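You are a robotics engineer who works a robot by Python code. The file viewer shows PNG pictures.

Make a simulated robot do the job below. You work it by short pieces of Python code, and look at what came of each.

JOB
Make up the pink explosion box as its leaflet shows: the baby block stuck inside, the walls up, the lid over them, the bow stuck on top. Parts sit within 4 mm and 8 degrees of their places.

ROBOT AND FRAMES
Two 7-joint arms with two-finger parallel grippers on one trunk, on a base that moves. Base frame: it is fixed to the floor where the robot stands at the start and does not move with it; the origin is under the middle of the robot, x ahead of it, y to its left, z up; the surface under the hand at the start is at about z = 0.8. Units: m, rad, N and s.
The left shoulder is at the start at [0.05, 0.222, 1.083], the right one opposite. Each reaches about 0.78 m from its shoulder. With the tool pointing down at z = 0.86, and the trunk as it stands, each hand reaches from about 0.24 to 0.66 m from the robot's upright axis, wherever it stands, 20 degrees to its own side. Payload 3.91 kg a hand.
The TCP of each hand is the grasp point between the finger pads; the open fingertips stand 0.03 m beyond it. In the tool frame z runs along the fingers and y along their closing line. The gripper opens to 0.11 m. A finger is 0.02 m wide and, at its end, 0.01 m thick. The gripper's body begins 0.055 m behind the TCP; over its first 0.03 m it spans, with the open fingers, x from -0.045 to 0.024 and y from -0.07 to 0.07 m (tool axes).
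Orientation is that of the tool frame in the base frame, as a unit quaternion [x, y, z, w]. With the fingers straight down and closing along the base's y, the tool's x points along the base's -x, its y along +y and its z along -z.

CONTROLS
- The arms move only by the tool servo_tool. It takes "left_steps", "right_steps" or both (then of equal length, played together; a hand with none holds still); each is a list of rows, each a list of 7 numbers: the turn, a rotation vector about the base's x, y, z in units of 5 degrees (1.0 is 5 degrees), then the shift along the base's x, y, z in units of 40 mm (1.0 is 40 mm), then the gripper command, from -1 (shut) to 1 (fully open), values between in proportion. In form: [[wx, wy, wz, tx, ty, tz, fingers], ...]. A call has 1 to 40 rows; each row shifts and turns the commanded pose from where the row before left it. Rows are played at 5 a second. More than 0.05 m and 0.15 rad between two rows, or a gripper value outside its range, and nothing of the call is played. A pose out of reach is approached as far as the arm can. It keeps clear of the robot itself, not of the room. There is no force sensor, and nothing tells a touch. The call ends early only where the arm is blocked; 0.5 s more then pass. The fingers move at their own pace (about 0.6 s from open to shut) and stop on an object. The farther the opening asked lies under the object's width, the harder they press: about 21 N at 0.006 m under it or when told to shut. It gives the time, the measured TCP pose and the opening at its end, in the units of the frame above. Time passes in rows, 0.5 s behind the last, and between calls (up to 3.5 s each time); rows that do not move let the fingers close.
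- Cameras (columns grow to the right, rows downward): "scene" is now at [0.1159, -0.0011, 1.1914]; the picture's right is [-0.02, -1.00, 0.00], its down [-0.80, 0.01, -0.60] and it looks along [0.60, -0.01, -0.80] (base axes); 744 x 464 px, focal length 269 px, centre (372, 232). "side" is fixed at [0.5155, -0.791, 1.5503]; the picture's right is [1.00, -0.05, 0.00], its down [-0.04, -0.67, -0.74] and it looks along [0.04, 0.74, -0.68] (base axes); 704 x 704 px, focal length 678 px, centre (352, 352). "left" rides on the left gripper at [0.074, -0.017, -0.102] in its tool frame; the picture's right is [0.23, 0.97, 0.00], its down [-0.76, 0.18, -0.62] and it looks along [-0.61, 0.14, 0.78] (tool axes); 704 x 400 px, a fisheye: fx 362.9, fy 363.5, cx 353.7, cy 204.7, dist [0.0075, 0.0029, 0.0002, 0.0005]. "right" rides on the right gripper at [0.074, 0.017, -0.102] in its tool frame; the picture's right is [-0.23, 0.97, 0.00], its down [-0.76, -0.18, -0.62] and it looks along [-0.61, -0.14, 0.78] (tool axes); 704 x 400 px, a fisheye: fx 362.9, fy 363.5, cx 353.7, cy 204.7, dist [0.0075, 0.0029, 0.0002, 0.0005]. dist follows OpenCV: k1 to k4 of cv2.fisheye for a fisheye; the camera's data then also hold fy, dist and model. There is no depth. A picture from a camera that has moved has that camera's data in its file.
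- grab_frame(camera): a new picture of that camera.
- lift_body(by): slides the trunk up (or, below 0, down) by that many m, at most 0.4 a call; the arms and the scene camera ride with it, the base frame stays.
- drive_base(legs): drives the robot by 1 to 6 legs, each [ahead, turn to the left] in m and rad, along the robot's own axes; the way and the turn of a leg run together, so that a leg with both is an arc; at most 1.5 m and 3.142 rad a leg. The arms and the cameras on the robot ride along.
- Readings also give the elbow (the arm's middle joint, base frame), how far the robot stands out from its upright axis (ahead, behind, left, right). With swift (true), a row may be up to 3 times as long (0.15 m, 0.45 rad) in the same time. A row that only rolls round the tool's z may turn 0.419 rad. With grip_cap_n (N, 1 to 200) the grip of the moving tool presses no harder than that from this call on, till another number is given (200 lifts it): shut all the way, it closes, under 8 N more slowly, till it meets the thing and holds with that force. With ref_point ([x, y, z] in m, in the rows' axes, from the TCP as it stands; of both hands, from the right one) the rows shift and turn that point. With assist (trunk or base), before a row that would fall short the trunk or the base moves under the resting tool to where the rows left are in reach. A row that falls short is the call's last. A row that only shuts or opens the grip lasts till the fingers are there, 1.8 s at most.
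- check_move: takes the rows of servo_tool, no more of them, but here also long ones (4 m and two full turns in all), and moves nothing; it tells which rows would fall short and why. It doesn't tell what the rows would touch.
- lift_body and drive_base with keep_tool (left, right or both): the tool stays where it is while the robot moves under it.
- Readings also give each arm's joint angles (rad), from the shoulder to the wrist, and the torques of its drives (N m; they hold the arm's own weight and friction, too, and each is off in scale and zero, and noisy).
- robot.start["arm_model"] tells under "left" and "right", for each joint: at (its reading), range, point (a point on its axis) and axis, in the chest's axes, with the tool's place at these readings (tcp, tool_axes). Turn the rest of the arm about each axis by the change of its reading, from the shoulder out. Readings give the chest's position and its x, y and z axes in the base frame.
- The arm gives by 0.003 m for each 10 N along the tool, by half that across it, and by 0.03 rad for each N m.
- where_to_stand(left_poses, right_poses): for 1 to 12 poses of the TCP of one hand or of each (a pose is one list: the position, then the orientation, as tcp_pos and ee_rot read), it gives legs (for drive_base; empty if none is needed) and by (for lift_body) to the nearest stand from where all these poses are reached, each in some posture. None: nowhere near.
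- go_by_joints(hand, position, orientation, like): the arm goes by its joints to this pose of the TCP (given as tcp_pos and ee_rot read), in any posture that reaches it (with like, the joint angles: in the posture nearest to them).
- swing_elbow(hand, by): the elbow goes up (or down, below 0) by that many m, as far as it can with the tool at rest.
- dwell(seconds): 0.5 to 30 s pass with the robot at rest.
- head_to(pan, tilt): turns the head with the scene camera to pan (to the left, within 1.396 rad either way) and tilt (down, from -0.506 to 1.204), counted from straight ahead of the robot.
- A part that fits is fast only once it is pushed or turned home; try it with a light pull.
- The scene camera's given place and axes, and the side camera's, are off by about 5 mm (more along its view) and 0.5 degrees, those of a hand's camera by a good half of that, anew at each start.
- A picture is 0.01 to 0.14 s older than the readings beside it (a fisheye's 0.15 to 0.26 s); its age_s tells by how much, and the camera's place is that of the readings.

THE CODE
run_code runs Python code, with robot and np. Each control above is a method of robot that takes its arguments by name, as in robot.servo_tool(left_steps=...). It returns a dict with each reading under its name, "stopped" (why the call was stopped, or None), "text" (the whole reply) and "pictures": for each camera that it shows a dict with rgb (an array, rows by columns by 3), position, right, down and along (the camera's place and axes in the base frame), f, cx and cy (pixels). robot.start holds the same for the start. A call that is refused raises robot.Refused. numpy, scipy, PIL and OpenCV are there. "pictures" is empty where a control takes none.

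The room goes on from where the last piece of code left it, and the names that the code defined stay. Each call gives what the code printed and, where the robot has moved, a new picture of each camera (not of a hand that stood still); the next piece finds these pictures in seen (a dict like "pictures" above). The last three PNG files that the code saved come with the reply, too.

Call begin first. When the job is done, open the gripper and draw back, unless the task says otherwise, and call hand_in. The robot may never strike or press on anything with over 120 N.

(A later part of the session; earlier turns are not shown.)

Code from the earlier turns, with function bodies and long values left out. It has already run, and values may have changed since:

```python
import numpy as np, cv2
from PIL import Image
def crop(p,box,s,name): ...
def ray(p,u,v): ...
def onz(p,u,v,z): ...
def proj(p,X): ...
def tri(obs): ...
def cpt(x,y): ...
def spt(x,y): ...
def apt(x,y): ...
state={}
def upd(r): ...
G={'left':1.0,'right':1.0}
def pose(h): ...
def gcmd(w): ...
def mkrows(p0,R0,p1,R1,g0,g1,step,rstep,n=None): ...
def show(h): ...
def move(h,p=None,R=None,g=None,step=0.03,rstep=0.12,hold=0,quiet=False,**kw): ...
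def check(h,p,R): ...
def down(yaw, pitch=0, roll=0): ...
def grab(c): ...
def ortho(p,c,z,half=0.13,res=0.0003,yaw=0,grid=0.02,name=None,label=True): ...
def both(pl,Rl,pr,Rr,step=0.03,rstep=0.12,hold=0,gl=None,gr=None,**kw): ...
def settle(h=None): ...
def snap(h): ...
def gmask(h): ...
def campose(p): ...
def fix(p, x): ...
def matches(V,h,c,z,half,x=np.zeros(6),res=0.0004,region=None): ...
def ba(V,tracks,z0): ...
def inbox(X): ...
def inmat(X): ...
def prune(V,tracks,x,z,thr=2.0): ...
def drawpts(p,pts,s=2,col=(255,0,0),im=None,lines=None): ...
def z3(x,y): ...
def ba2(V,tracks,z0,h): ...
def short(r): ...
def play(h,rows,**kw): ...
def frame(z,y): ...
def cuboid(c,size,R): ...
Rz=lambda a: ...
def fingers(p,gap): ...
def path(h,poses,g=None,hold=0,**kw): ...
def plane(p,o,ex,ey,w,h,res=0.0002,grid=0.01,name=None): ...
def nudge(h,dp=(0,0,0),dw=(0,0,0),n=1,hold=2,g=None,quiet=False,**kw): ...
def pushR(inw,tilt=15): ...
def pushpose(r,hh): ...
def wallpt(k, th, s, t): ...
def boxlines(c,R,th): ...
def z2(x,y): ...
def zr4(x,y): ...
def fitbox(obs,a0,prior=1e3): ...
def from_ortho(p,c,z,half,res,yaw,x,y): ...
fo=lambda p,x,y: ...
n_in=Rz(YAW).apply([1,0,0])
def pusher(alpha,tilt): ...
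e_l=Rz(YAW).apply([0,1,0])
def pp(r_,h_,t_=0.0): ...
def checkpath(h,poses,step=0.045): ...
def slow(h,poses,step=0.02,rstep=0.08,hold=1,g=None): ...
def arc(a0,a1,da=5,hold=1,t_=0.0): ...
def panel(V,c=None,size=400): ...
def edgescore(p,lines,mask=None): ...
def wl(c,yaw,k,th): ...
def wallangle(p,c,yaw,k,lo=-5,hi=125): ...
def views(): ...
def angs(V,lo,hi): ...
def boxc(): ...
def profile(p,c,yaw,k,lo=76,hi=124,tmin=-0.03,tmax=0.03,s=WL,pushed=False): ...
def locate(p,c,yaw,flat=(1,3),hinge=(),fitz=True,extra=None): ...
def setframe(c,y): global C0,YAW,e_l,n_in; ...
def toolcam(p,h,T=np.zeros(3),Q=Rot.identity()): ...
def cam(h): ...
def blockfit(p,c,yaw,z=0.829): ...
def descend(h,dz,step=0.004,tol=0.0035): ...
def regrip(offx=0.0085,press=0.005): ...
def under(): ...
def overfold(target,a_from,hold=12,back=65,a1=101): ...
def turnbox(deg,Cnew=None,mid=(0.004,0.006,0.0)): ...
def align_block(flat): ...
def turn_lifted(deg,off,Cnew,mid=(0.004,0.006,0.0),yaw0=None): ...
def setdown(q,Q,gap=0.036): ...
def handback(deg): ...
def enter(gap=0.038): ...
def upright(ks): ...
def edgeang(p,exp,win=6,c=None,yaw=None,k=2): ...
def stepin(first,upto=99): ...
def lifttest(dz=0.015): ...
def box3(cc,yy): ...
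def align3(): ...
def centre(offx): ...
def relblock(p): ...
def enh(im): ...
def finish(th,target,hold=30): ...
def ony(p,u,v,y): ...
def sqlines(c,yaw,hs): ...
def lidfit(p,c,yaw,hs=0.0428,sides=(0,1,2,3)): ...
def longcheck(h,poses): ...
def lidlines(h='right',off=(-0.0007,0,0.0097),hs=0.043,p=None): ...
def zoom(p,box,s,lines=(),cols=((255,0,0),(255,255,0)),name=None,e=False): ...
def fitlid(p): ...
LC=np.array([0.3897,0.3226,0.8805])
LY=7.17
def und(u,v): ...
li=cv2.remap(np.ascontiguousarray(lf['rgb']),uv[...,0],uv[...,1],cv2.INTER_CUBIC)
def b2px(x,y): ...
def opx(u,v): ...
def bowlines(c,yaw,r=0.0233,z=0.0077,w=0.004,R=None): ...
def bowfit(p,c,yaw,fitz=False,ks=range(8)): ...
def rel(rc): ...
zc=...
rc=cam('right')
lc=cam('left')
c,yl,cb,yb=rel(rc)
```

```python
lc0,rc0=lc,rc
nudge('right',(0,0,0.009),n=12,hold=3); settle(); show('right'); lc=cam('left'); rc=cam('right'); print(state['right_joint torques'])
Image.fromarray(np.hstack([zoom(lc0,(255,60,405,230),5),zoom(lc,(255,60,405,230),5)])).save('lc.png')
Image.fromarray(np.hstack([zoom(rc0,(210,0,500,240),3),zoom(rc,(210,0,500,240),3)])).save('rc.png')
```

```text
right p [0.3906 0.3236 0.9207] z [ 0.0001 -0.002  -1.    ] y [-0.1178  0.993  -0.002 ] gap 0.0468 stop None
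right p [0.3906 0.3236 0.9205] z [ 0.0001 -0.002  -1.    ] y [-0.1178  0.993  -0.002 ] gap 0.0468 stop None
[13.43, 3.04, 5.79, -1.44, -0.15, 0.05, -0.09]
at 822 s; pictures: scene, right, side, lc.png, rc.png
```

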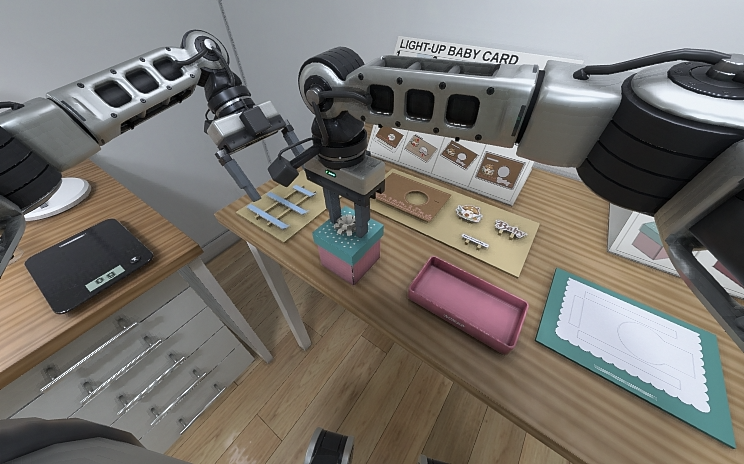

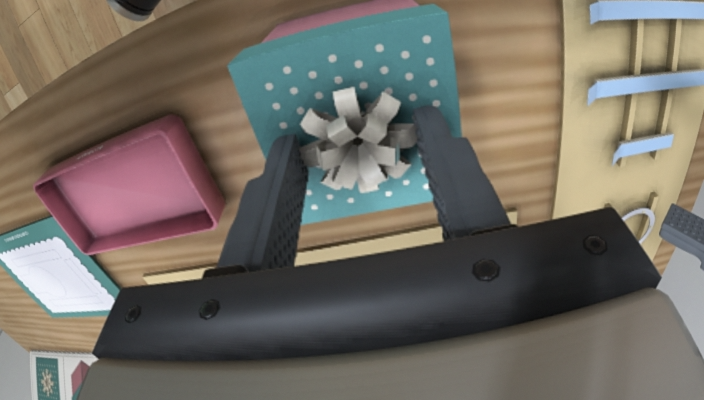

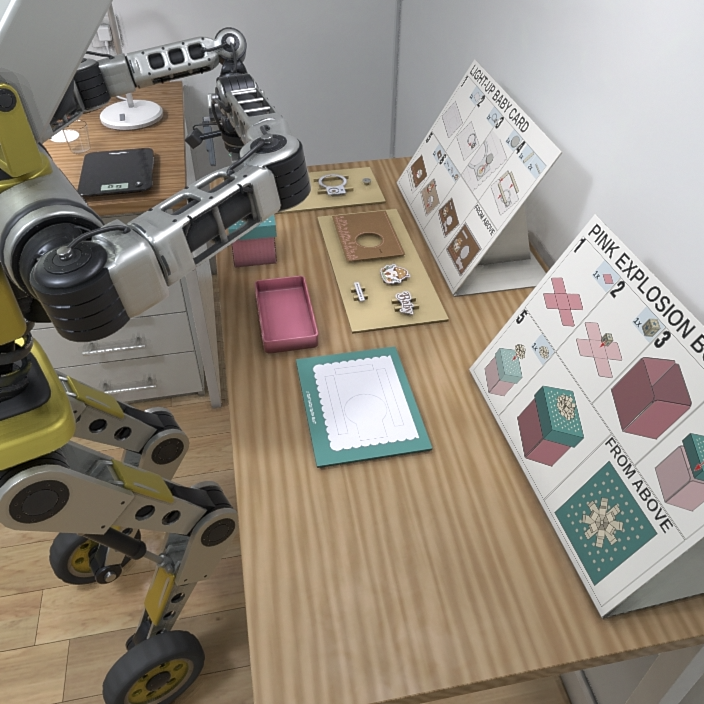

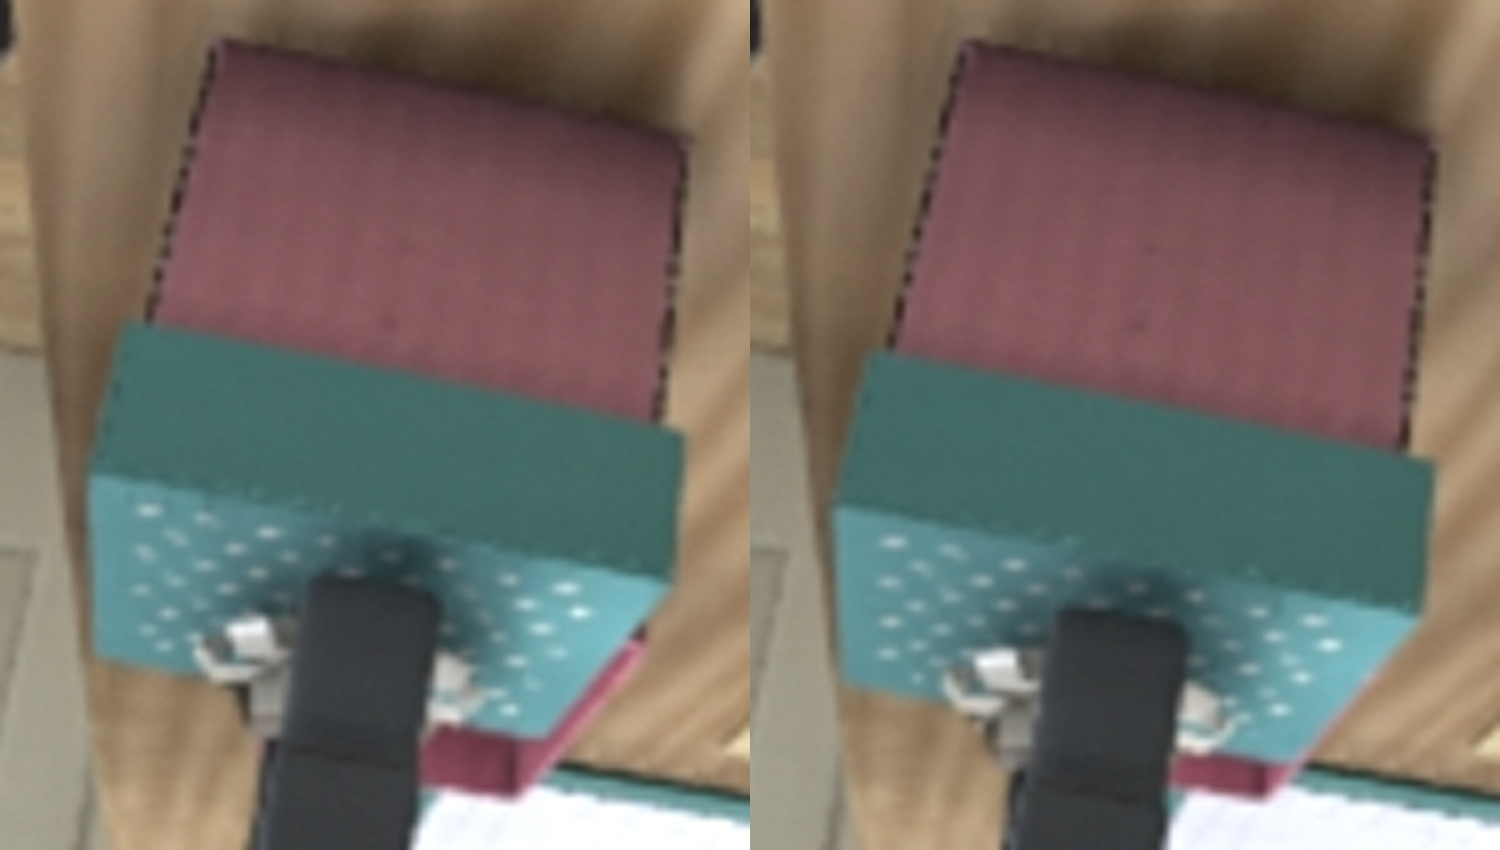

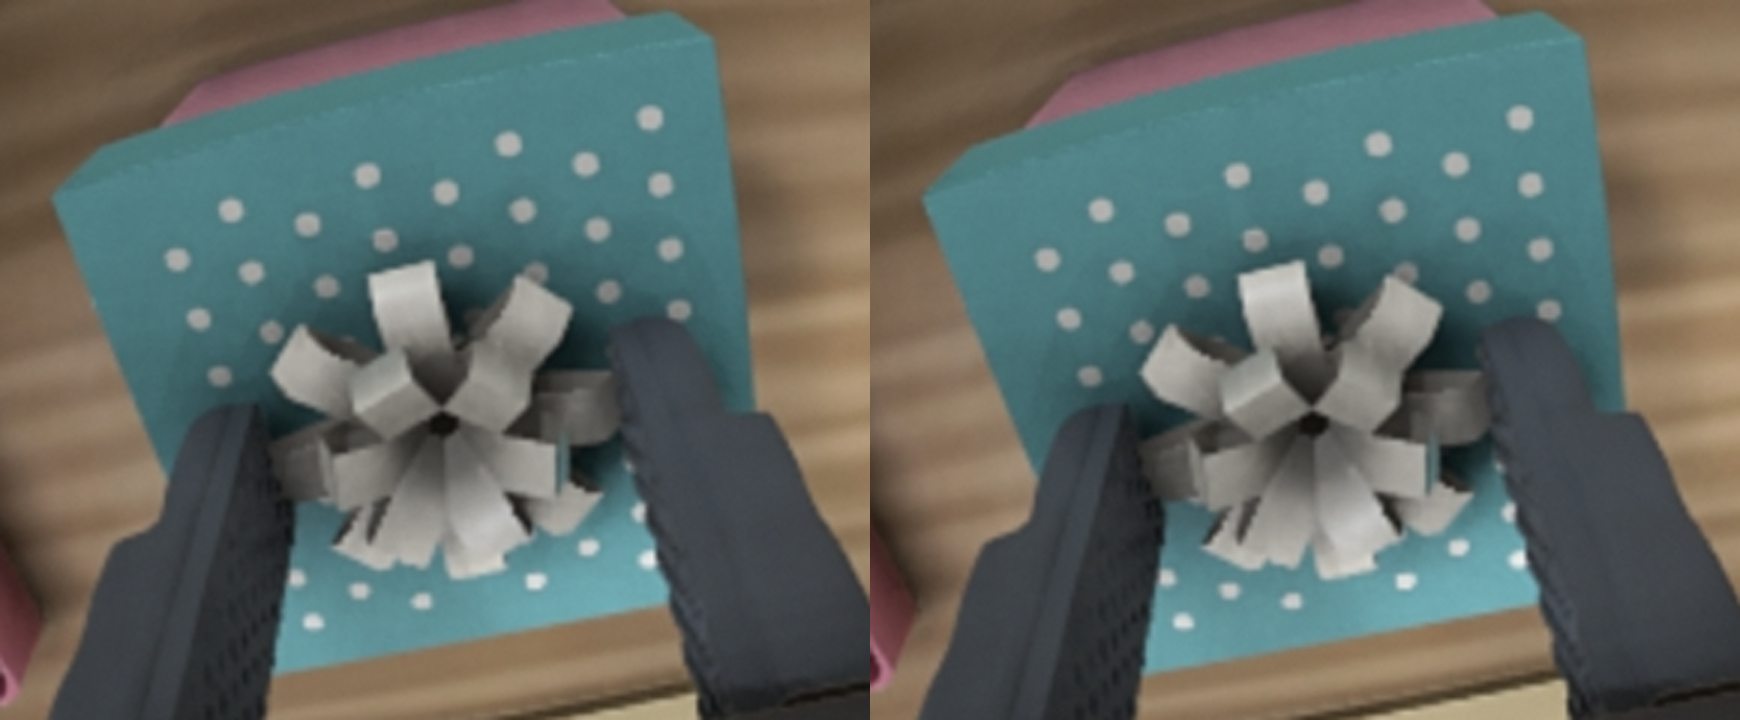

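```python
nudge('right',(0,0,-0.0052),n=10,hold=4); print(state['right_joint torques']); settle()
lc1=cam('left'); rc1=cam('right')
Image.fromarray(np.hstack([zoom(lc0,(255,60,405,230),5),zoom(lc1,(255,60,405,230),5)])).save('lc.png')
print(np.abs(rc1['rgb'][40:220,240:450].astype(float)-rc0['rgb'][40:220,240:450]).mean())
```

```text
right p [0.39   0.324  0.9163] z [ 0.0001 -0.002  -1.    ] y [-0.1178  0.993  -0.002 ] gap 0.0468 stop None
[13.49, 2.95, 5.81, -1.36, -0.13, 0.07, -0.07]
10.125970017636684
at 826 s; pictures: scene, right, side, lc.png
```

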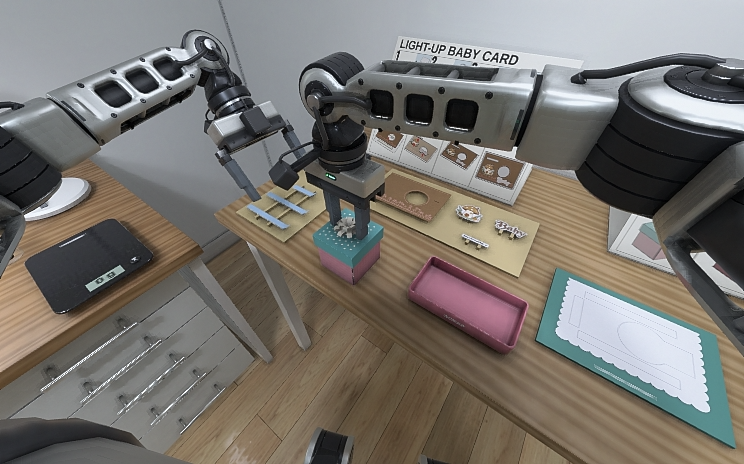

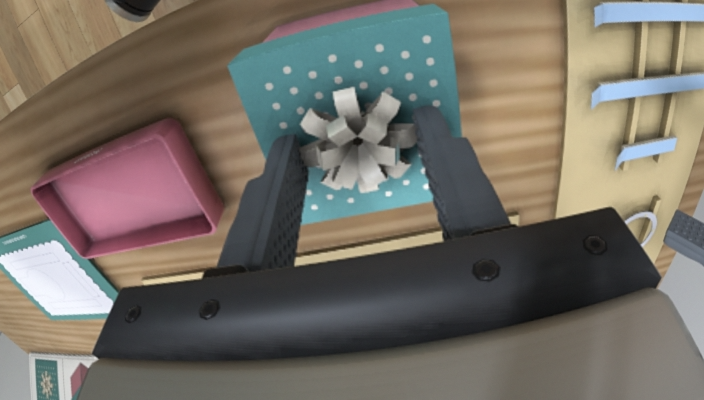

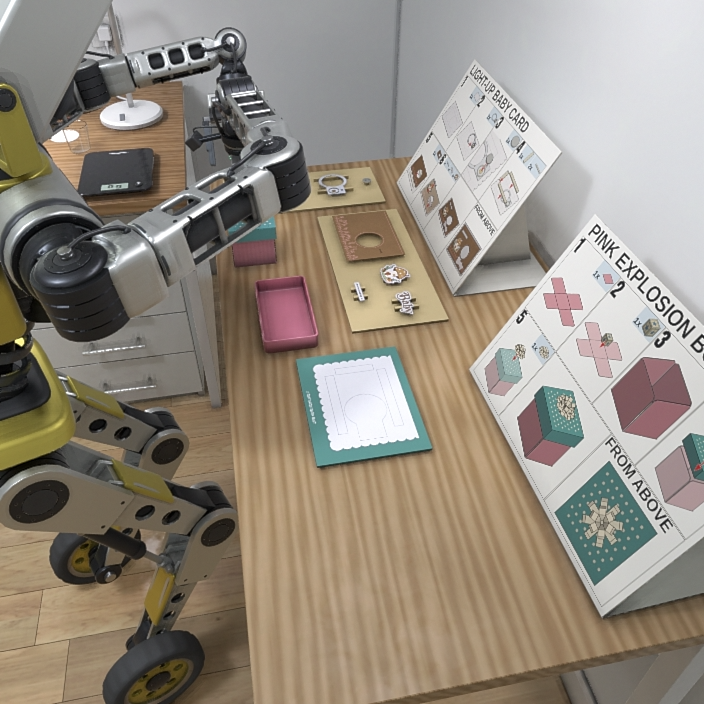

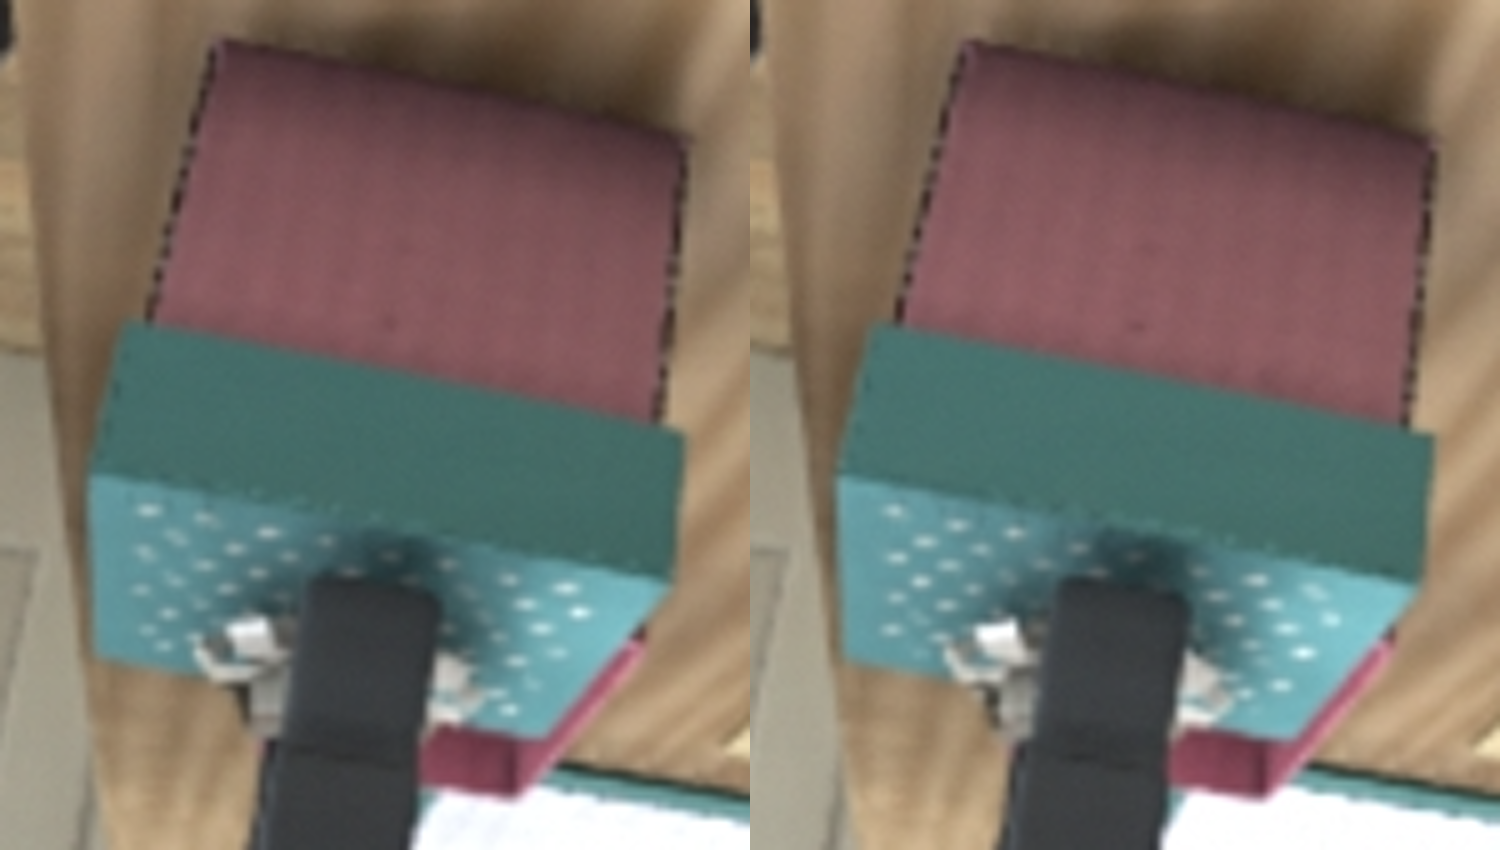

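```python
rows=[[0]*6+[g] for g in np.linspace(gcmd(0.040),gcmd(0.072),9)]+[[0]*6+[gcmd(0.072)]]*2
upd(robot.servo_tool(right_steps=rows)); G['right']=gcmd(0.072); show('right')
nudge('right',(0,0,0.04),n=8,hold=1); nudge('right',(0,0,0.0),n=1,hold=3,g=1.0); settle()
rc=cam('right'); lc=cam('left')
c,yl,hs=lidfit(rc,LC,LY,hs=0.043); cb,yb=bowfit(rc,c+[0,0,0.0003],yl); d=cb-c
print('lid',c,yl,hs,'bow',cb,yb,'offset mm',d@n_in*1e3,d@e_l*1e3)
zoom(rc,(230,0,480,210),4,(sqlines(c,yl,0.043),bowlines(cb,yb,r=0.0239)),name='rc.png')
Image.fromarray(zoom(lc,(255,60,405,240),5)[::-1,::-1]).save('lc.png')
```

```text
right p [0.39   0.324  0.9163] z [ 0.0001 -0.002  -1.    ] y [-0.1178  0.993  -0.002 ] gap 0.0723 stop None
right p [0.3915 0.3233 0.9545] z [-0.0019 -0.0021 -1.    ] y [-0.1178  0.993  -0.0019] gap 0.0723 stop None
right p [0.3915 0.3233 0.9545] z [-0.0019 -0.0021 -1.    ] y [-0.1178  0.993  -0.0019] gap 0.1101 stop None
lid [0.3898 0.3238 0.8805] 7.188361914566081 0.042987646696487 bow [0.3908 0.3231 0.8808] 8.205833132170008 offset mm 0.9142409795561189 -0.761546177156015
at 832 s; pictures: scene, right, side, rc.png, lc.png
```

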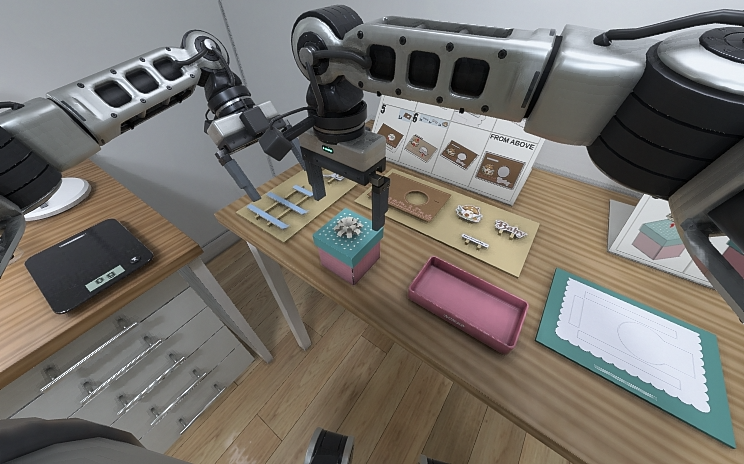

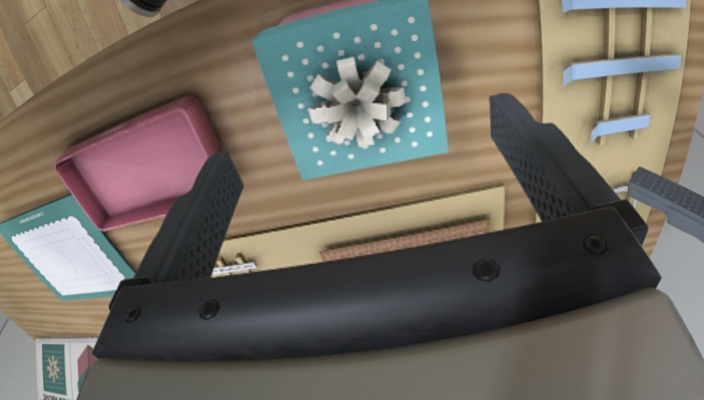

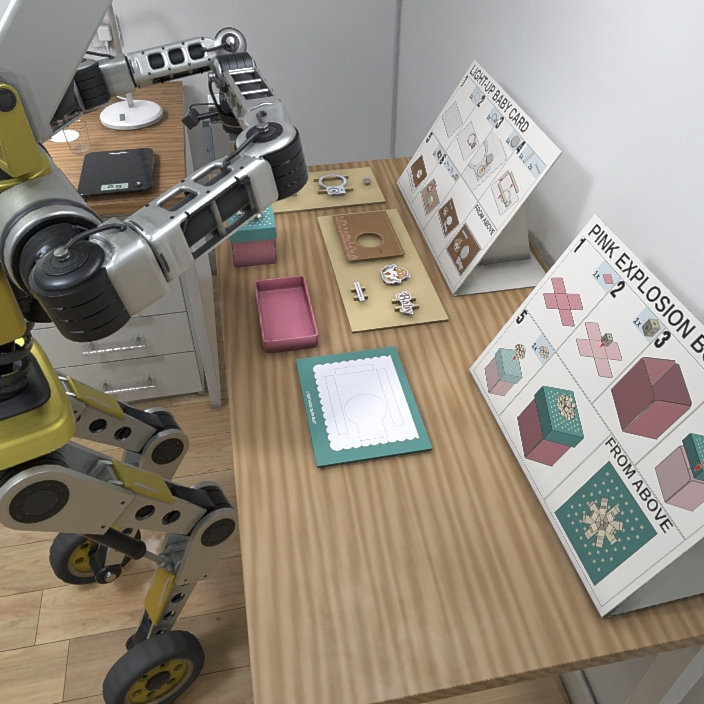

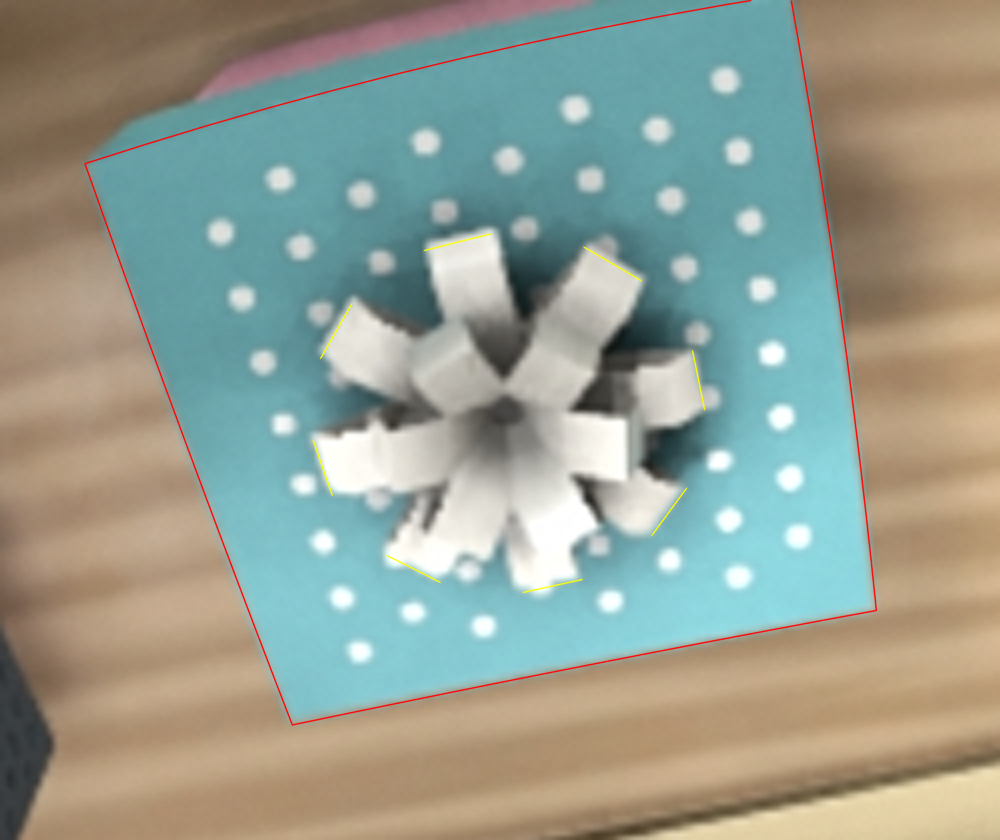

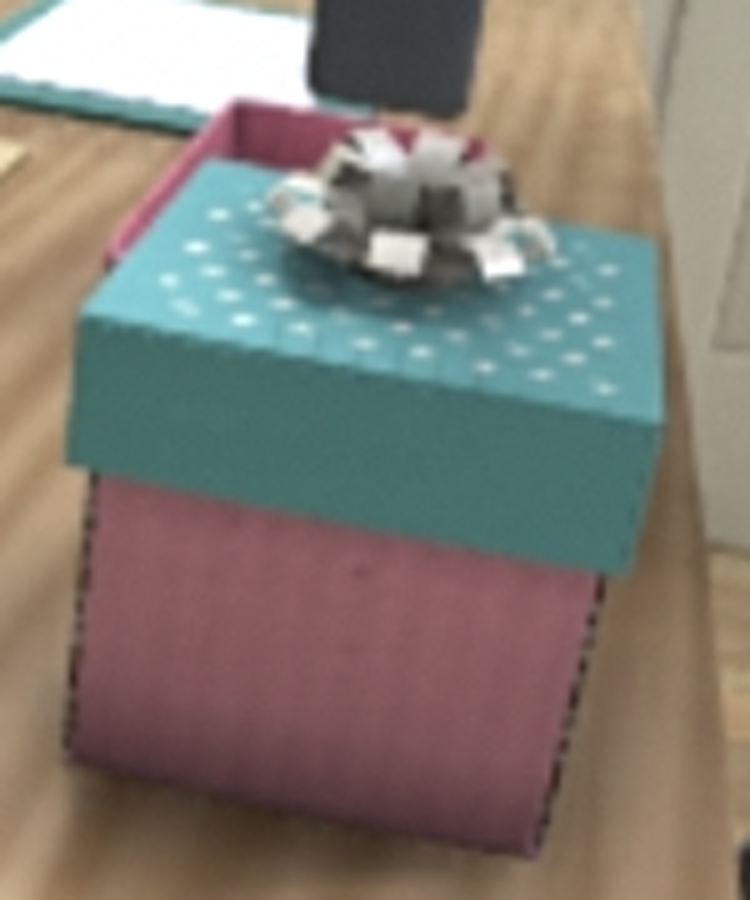

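```python
slow('right',[(LC+0.045*n_in+[0,0,0.12],down(LY,-15))],step=0.015,rstep=0.06,hold=2); settle(); rc=cam('right')
c,yl,hs=lidfit(rc,LC,LY,hs=0.043); cb,yb=bowfit(rc,c+[0,0,0.0003],yl); d=cb-c
print('lid',c,yl,hs,'bow',cb,yb,'offset mm',d@n_in*1e3,d@e_l*1e3)
top=ortho(rc,c,0.8805,half=0.043,res=0.086/800,yaw=yl+90,grid=0)
Image.fromarray(np.hstack([top[:799,:799],li[:799,:799]])).save('top.png')
slow('right',[((0.42,0.20,1.03),down(0)),((0.42,-0.05,1.03),down(-10))],step=0.03,rstep=0.08)
slow('left',[((0.33,0.54,1.03),down(277,15))],step=0.02,rstep=0.08)
upd(robot.head_to(pan=0.0,tilt=0.85)); settle(); sd=grab('side'); sc=grab('scene')
s0=robot.start['pictures']['side']['rgb']
Image.fromarray(np.hstack([s0[140:,190:],sd['rgb'][140:,190:]])).resize((2*514*3//2,564*3//2),Image.LANCZOS).save('cmp.png')
show('left'); show('right')
```

```text
>> right joints allow a turn about the tool's z of: [4.887, -1.222]
right p [0.4349 0.3276 1.0018] z [-0.2603 -0.0319 -0.965 ] y [-0.1229  0.9924  0.0003] gap 0.1101 stop None
lid [0.3906 0.3227 0.8805] 7.053476954630171 0.04295294253593316 bow [0.3904 0.3223 0.8808] 5.581570282187092 offset mm -0.2290913461737381 -0.4126959372708793
  >> right joints allow a turn about the tool's z of: [4.189, -2.094]
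right p [ 0.4186 -0.0502  1.0287] z [ 0.0022  0.0018 -1.    ] y [0.1714 0.9852 0.0022] gap 0.1101 stop None
  >> left joints allow a turn about the tool's z of: [4.538, -1.396]
left p [0.3301 0.5396 1.0296] z [ 0.0301 -0.2649 -0.9638] y [ 0.9927  0.1208 -0.0022] gap 0.1096 stop None
left p [0.3302 0.5394 1.0294] z [ 0.03   -0.2651 -0.9638] y [ 0.9928  0.1195 -0.002 ] gap 0.1096 stop None
right p [ 0.4188 -0.0502  1.0287] z [ 0.002  -0.0002 -1.    ] y [0.1714 0.9852 0.0002] gap 0.1101 stop None
at 841 s; pictures: scene, right, left, side, top.png, cmp.png
```

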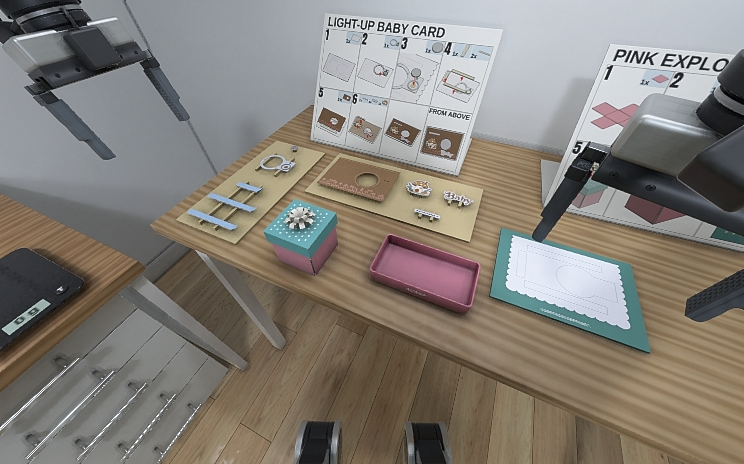

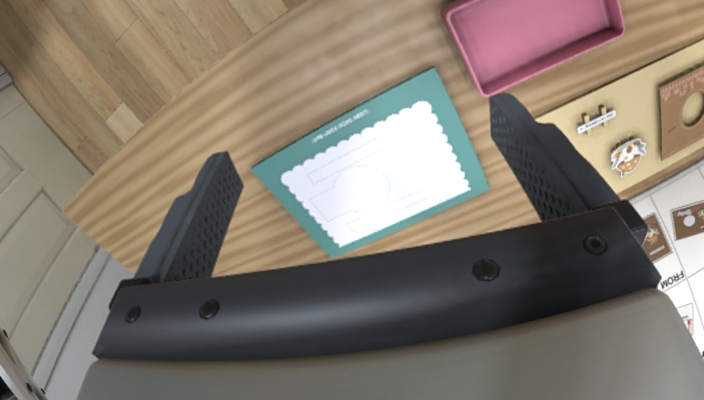

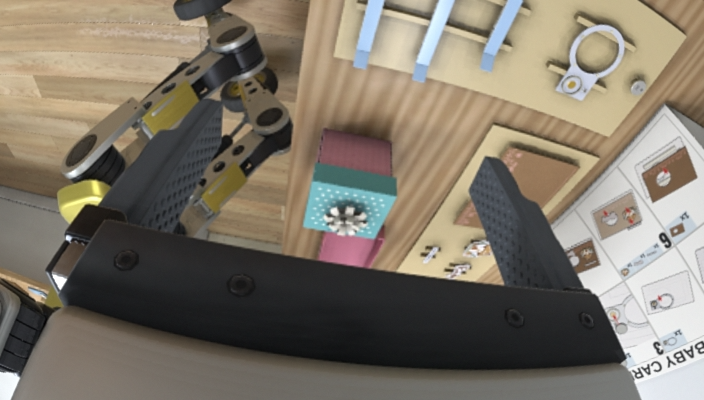

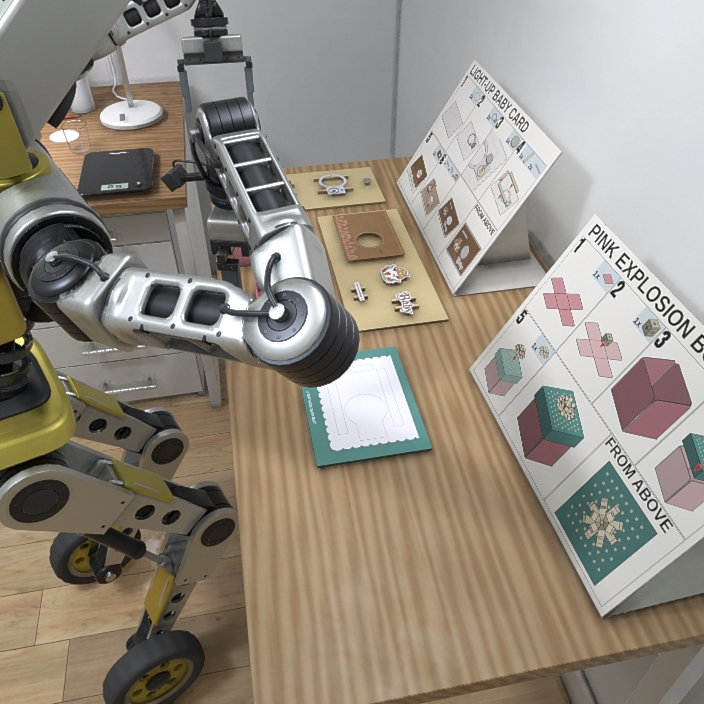

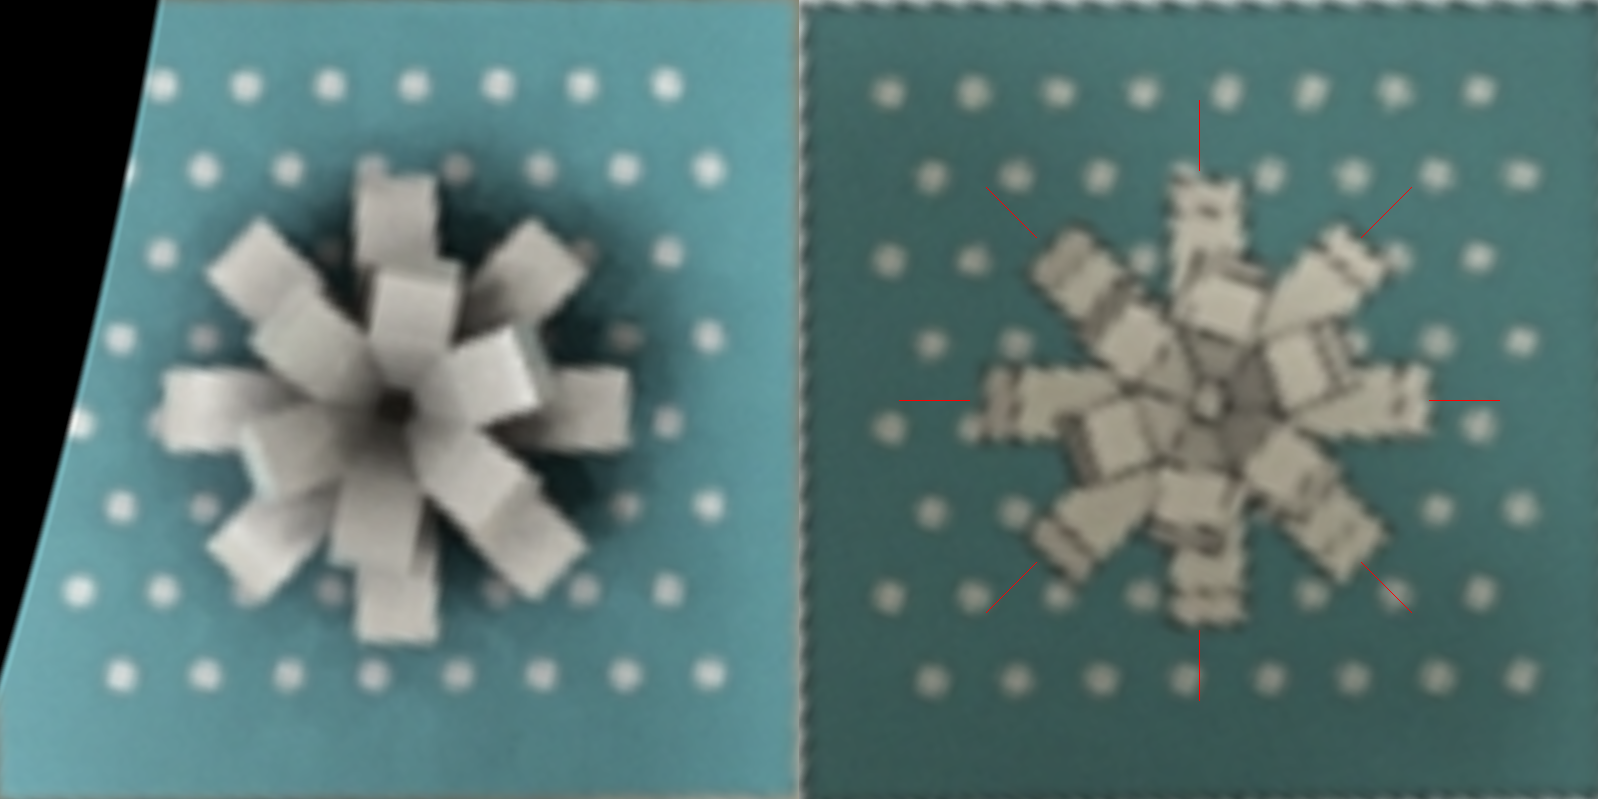

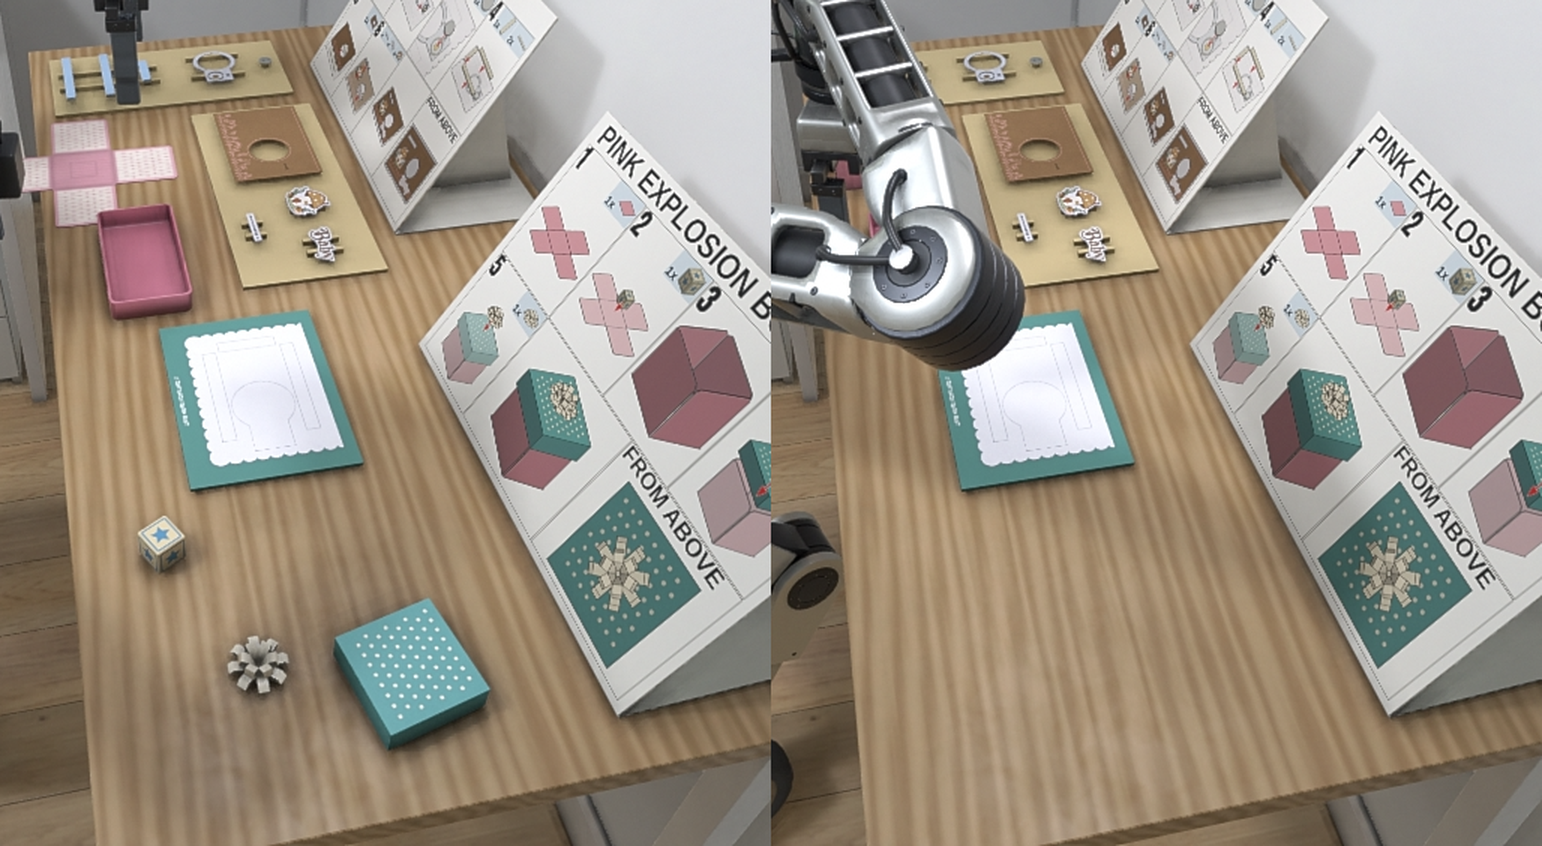

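Request:
hand_in()

```text
Handed in.
```

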